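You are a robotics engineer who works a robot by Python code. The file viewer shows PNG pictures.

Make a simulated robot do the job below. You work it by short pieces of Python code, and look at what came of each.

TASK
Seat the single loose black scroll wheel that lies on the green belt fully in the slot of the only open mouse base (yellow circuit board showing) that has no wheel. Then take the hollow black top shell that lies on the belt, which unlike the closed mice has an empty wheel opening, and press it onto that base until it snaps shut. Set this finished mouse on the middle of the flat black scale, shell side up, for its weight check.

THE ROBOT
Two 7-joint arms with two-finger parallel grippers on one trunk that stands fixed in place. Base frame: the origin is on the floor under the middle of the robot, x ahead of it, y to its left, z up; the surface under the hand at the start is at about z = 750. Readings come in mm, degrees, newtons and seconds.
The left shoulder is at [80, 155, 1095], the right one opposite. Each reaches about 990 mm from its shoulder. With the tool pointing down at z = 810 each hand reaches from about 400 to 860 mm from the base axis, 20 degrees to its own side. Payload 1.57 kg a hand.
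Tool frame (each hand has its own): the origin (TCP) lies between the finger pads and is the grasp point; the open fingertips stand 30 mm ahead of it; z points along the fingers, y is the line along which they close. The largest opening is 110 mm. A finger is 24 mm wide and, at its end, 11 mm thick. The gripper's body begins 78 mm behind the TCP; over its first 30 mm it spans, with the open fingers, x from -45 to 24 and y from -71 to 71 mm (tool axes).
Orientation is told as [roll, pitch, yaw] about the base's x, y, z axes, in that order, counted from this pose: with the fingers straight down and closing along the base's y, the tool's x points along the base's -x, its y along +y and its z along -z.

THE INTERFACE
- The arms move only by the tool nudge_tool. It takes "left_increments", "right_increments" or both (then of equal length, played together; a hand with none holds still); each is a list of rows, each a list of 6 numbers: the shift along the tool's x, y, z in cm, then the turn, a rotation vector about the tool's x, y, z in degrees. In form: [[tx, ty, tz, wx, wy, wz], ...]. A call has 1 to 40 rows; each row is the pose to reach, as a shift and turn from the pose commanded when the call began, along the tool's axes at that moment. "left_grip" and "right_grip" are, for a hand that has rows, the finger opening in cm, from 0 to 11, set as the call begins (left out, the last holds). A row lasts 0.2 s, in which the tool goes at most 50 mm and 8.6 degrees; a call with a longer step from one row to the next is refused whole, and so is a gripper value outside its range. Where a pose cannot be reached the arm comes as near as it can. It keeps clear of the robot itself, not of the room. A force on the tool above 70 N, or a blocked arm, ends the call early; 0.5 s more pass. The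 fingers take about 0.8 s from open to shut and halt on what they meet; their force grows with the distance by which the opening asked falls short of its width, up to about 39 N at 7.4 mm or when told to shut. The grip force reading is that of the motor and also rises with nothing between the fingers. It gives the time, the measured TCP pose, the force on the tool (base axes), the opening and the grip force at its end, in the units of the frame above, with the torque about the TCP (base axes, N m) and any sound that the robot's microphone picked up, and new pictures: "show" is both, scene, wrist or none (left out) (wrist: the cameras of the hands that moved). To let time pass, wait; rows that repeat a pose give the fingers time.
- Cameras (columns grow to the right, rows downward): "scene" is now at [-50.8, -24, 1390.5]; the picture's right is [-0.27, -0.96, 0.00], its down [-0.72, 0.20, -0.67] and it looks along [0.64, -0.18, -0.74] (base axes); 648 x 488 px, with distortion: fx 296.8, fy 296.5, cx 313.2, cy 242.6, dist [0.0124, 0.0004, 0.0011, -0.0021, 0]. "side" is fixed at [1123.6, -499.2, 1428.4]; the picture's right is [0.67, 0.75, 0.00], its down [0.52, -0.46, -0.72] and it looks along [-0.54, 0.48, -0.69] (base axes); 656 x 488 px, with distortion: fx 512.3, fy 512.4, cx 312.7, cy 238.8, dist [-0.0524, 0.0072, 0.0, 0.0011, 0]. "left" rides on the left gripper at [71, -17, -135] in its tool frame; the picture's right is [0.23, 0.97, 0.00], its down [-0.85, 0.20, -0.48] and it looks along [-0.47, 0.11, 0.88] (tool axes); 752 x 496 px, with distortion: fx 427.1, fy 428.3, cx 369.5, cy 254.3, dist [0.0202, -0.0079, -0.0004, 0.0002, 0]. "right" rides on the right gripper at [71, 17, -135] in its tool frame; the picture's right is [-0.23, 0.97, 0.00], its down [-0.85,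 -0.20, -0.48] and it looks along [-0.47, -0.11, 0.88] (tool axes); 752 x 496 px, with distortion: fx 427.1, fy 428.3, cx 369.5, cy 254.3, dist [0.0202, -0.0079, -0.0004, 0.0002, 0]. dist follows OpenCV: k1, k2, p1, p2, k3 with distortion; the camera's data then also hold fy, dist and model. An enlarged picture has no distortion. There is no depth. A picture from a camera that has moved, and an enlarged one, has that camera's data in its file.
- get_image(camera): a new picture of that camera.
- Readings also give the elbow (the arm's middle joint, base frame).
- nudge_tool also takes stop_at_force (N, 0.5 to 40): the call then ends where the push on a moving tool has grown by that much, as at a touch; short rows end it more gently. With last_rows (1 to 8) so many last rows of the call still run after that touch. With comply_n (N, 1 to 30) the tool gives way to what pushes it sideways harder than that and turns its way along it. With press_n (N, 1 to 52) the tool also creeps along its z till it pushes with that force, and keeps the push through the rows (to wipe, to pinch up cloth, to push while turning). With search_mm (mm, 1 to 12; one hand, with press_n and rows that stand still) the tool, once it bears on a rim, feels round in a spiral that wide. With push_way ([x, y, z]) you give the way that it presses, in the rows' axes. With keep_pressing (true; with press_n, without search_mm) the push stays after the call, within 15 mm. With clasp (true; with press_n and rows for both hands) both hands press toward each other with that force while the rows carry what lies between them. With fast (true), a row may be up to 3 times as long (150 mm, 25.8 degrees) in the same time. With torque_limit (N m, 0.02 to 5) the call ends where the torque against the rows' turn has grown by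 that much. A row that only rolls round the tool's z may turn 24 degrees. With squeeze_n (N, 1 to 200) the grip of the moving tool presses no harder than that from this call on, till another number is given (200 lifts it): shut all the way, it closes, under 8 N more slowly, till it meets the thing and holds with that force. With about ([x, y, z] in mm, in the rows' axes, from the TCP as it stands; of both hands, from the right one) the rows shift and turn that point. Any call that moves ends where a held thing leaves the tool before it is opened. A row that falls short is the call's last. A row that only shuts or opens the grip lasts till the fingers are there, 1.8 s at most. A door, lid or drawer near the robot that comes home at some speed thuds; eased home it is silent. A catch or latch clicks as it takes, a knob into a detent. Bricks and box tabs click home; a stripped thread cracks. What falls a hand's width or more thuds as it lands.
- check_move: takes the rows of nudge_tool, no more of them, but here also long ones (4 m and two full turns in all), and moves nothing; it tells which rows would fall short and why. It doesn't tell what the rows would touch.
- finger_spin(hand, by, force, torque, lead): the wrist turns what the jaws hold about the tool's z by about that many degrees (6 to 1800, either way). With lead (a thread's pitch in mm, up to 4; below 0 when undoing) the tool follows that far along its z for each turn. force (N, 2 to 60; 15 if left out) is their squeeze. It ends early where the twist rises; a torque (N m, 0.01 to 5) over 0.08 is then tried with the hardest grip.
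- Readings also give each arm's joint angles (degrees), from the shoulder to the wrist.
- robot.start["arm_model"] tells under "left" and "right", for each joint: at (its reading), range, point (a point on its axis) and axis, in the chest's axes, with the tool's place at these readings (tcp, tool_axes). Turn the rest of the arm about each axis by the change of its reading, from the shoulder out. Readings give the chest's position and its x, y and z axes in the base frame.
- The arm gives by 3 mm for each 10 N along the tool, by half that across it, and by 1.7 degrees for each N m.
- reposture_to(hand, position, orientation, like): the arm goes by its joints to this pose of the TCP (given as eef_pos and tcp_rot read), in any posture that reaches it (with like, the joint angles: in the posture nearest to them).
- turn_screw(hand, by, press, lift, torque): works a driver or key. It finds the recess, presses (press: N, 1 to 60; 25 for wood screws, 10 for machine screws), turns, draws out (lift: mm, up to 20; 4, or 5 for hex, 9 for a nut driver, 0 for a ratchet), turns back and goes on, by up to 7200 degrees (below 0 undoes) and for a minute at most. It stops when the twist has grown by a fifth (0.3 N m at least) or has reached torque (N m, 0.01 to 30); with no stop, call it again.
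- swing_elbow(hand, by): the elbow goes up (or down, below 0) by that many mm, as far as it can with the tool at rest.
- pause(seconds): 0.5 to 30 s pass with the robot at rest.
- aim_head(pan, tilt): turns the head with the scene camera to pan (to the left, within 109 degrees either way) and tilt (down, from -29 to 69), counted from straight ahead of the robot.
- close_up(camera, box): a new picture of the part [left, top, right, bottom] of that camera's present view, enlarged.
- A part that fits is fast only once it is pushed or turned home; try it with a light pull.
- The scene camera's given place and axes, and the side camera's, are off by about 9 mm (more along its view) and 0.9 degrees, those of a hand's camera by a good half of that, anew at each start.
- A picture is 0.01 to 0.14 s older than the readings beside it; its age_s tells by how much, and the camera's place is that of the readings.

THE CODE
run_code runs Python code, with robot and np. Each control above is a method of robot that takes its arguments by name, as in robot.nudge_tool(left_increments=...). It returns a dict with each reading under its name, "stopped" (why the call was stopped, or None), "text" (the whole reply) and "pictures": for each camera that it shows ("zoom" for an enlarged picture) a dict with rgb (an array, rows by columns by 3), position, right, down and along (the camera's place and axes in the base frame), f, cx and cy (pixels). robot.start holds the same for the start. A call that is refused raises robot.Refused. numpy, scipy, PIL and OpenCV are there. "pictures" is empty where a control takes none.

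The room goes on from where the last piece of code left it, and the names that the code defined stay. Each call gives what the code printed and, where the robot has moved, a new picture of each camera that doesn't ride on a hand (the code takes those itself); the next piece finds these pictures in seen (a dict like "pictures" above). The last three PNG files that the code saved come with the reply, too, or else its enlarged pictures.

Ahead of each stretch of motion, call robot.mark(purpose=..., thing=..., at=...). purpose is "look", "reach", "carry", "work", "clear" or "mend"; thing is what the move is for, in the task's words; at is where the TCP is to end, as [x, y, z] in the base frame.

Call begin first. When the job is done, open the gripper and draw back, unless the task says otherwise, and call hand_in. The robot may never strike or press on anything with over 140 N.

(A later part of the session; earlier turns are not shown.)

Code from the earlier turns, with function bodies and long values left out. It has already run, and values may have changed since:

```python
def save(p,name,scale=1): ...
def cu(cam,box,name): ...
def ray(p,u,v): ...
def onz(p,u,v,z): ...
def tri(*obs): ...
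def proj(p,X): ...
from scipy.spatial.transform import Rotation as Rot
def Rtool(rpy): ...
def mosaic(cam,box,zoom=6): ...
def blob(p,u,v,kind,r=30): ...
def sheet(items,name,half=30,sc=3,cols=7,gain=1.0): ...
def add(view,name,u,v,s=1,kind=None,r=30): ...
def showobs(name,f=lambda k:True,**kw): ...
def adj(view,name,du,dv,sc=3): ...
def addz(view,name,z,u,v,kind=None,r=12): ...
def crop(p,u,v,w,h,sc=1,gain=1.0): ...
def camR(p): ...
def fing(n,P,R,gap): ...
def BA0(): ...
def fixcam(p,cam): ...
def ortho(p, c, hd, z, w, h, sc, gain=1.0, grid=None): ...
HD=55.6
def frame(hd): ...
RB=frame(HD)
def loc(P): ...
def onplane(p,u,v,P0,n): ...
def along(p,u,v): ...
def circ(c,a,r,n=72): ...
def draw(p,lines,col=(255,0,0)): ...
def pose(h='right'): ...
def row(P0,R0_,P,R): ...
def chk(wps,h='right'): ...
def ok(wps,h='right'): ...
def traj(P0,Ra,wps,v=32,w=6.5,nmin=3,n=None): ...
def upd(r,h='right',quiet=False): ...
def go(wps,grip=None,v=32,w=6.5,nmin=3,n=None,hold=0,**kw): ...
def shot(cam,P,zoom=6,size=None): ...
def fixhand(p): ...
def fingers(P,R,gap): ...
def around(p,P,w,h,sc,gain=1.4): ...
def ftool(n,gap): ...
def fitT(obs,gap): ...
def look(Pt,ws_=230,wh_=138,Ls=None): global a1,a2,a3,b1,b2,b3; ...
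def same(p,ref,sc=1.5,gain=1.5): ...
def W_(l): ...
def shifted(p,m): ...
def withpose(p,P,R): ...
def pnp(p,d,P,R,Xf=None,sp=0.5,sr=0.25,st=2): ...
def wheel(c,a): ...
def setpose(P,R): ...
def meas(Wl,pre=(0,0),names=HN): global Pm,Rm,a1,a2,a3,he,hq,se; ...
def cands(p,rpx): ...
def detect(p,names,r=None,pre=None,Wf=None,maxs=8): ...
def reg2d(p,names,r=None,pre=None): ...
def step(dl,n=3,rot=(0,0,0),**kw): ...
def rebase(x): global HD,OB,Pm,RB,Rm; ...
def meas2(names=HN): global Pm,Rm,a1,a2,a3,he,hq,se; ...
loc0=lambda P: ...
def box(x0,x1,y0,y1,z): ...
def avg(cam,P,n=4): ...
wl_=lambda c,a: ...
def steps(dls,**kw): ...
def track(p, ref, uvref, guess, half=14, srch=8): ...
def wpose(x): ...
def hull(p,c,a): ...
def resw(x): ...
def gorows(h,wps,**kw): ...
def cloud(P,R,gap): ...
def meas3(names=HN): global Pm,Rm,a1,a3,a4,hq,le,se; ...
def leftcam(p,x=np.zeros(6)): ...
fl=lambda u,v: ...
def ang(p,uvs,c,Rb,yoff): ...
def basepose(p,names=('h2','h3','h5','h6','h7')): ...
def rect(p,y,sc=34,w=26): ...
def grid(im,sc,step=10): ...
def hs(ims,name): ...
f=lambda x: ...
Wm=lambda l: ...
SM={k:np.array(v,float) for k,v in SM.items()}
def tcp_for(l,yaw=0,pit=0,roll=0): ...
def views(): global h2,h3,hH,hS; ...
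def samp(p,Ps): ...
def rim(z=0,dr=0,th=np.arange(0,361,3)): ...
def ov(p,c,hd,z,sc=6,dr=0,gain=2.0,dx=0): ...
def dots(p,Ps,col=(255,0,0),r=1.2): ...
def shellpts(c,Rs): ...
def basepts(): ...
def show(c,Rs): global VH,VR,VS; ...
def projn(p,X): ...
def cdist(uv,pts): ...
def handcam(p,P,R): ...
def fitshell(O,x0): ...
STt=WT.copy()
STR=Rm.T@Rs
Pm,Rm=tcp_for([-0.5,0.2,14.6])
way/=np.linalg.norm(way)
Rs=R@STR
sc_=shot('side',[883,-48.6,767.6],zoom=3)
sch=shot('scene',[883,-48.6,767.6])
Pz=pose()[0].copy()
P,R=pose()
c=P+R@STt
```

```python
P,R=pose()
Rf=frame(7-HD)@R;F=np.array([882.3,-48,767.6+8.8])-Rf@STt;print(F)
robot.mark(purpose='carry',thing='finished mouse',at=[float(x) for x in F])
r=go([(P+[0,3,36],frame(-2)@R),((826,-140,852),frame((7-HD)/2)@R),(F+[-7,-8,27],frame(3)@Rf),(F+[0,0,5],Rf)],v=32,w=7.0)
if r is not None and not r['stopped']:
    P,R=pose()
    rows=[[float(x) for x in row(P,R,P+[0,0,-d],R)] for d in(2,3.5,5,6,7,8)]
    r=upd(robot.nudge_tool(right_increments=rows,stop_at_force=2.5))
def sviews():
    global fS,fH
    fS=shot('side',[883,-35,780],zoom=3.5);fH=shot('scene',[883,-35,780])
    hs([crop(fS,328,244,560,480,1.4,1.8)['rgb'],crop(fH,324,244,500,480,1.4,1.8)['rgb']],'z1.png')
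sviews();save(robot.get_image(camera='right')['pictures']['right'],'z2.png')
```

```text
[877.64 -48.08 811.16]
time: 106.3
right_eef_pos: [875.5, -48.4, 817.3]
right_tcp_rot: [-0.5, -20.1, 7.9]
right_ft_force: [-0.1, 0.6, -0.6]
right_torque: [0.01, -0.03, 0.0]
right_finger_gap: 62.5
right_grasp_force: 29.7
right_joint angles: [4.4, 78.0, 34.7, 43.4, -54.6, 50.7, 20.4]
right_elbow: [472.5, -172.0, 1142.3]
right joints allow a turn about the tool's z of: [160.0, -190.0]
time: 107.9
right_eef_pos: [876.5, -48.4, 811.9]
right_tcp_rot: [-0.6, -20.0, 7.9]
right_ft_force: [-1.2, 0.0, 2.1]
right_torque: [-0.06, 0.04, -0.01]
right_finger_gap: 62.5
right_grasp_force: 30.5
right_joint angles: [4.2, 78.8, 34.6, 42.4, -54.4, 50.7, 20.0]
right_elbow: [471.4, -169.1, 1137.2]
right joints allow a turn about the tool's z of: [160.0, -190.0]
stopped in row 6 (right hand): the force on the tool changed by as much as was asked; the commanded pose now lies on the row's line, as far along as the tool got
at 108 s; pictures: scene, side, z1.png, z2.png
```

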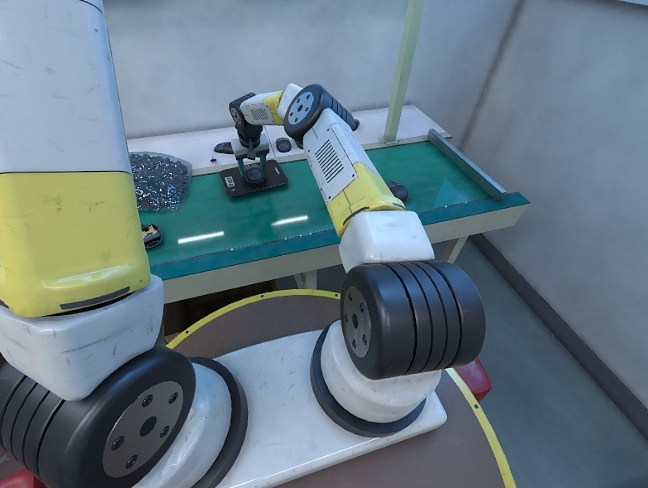

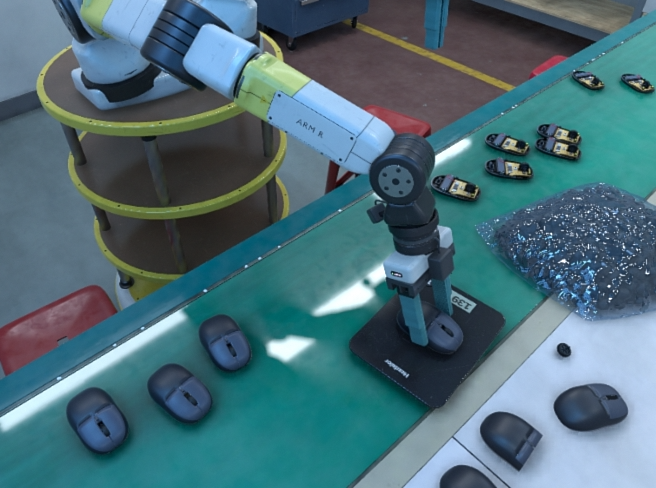

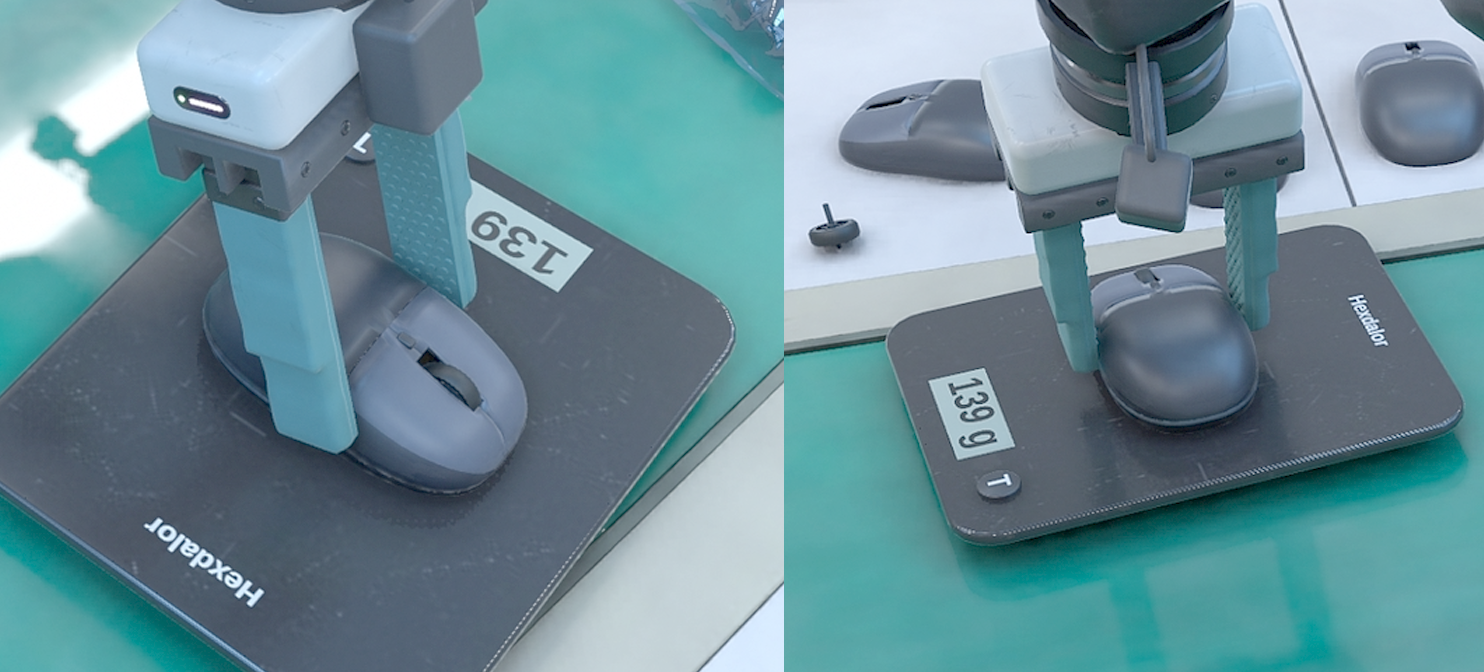

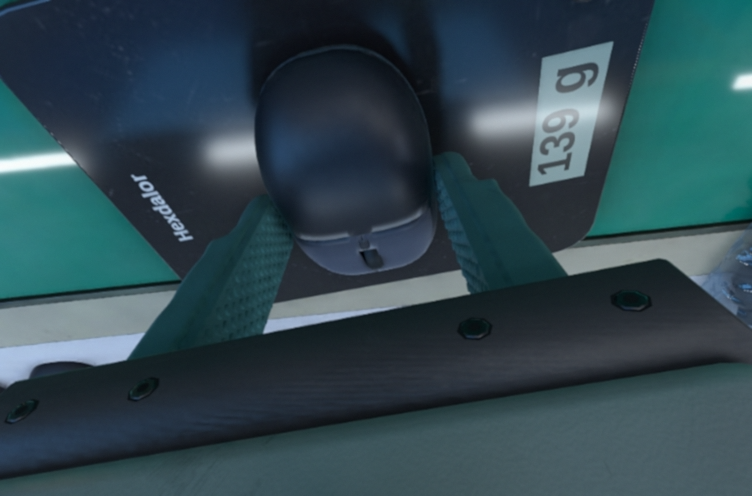

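```python
P,R=pose();E=P+[-130,-45,150]
robot.mark(purpose='clear',thing='finished mouse',at=[float(x) for x in E])
r=upd(robot.nudge_tool(right_increments=[[0,0,0,0,0,0]],right_grip=8.8,left_increments=[[0,0,0,0,0,0]],left_grip=8.8))
assert r['right_finger_gap']>80
r=go([(P+[-12,-1.5,45],R),(E,(0,-14,5))],v=36)
sviews()
fz=avg('side',[882,-48,782]);cz=avg('side',[675,-300,765]);fh=avg('scene',[882,-48,782])
Ms=[np.array([882.3,-48,767.6+8.8])+frame(7)@x for x in list(rim(0,0,np.arange(0,360,10)))+list(SM.values())]
hs([dots(around(fz,[882,-48,782],440,400,1.8,2.0),Ms)['rgb'],dots(around(fh,[882,-48,782],170,180,4,2.0),Ms)['rgb']],'z2.png')
hs([robot.start['pictures']['side']['rgb'],robot.get_image(camera='side')['pictures']['side']['rgb']],'z3.png')
```

```text
time: 109.2
right_eef_pos: [876.8, -48.8, 811.6]
right_tcp_rot: [-0.5, -19.9, 8.0]
right_ft_force: [0.2, 0.3, 0.6]
right_mean force: [-0.05, -0.21, 0.08]
right_torque: [0.01, 0.04, 0.04]
right_finger_gap: 87.3
right_grasp_force: 0.1
right_joint angles: [4.1, 78.8, 34.6, 42.4, -54.4, 50.8, 20.0]
right_elbow: [472.4, -166.7, 1140.9]
left joints allow a turn about the tool's z of: [150.0, -240.0]
right joints allow a turn about the tool's z of: [160.0, -190.0]
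time: 111.7
right_eef_pos: [748.3, -94.0, 961.7]
right_tcp_rot: [0.0, -14.4, 5.0]
right_ft_force: [-0.5, 0.0, 0.0]
right_torque: [0.0, 0.03, 0.01]
right_finger_gap: 87.3
right_grasp_force: 0.0
right_joint angles: [15.2, 48.9, 37.1, 80.8, -48.4, 52.5, 30.9]
right_elbow: [389.6, -253.0, 1317.6]
right joints allow a turn about the tool's z of: [210.0, -210.0]
at 112 s; pictures: scene, side, z1.png, z2.png, z3.png
```

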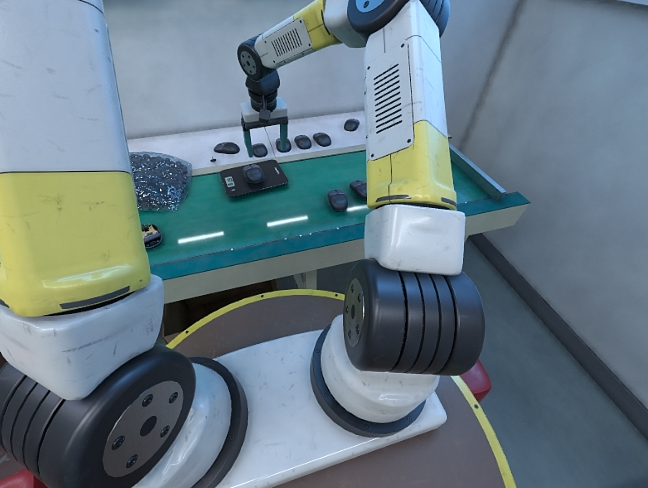

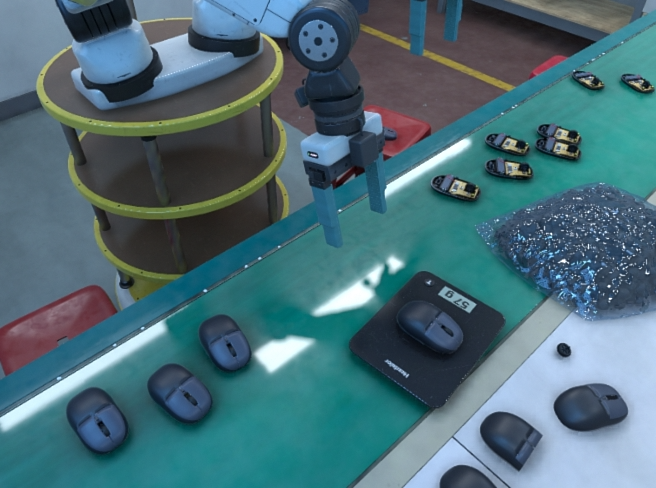

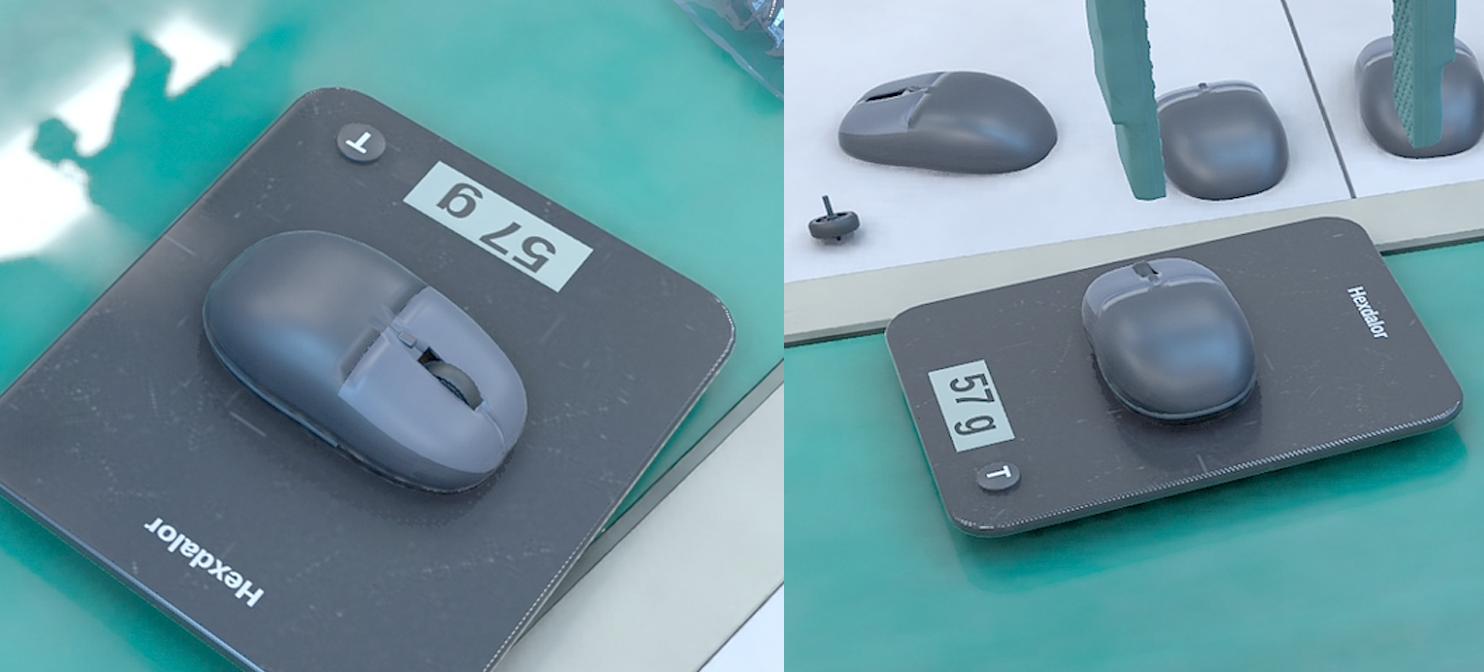

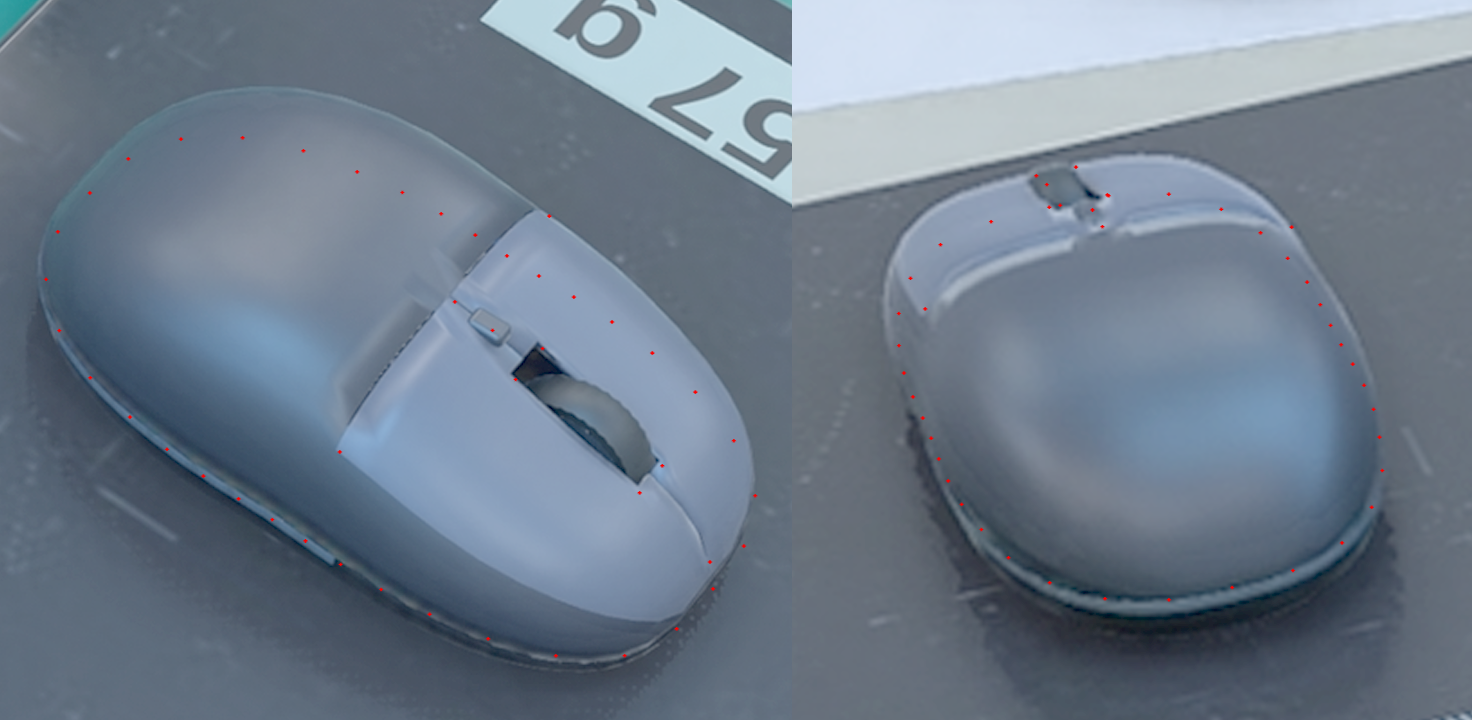

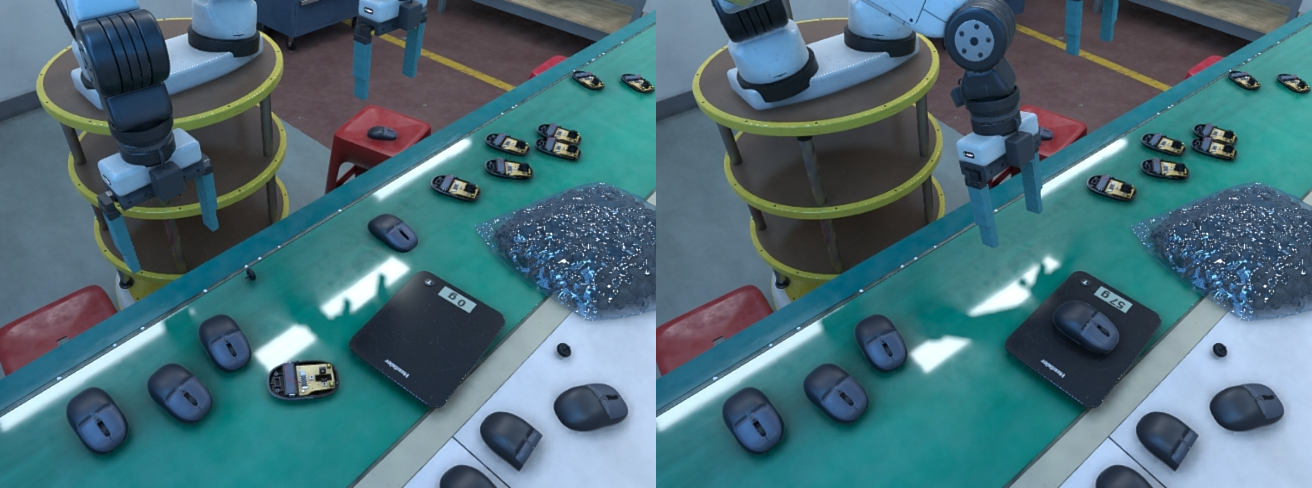

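Request:
hand_in()

```text
Handed in.
```

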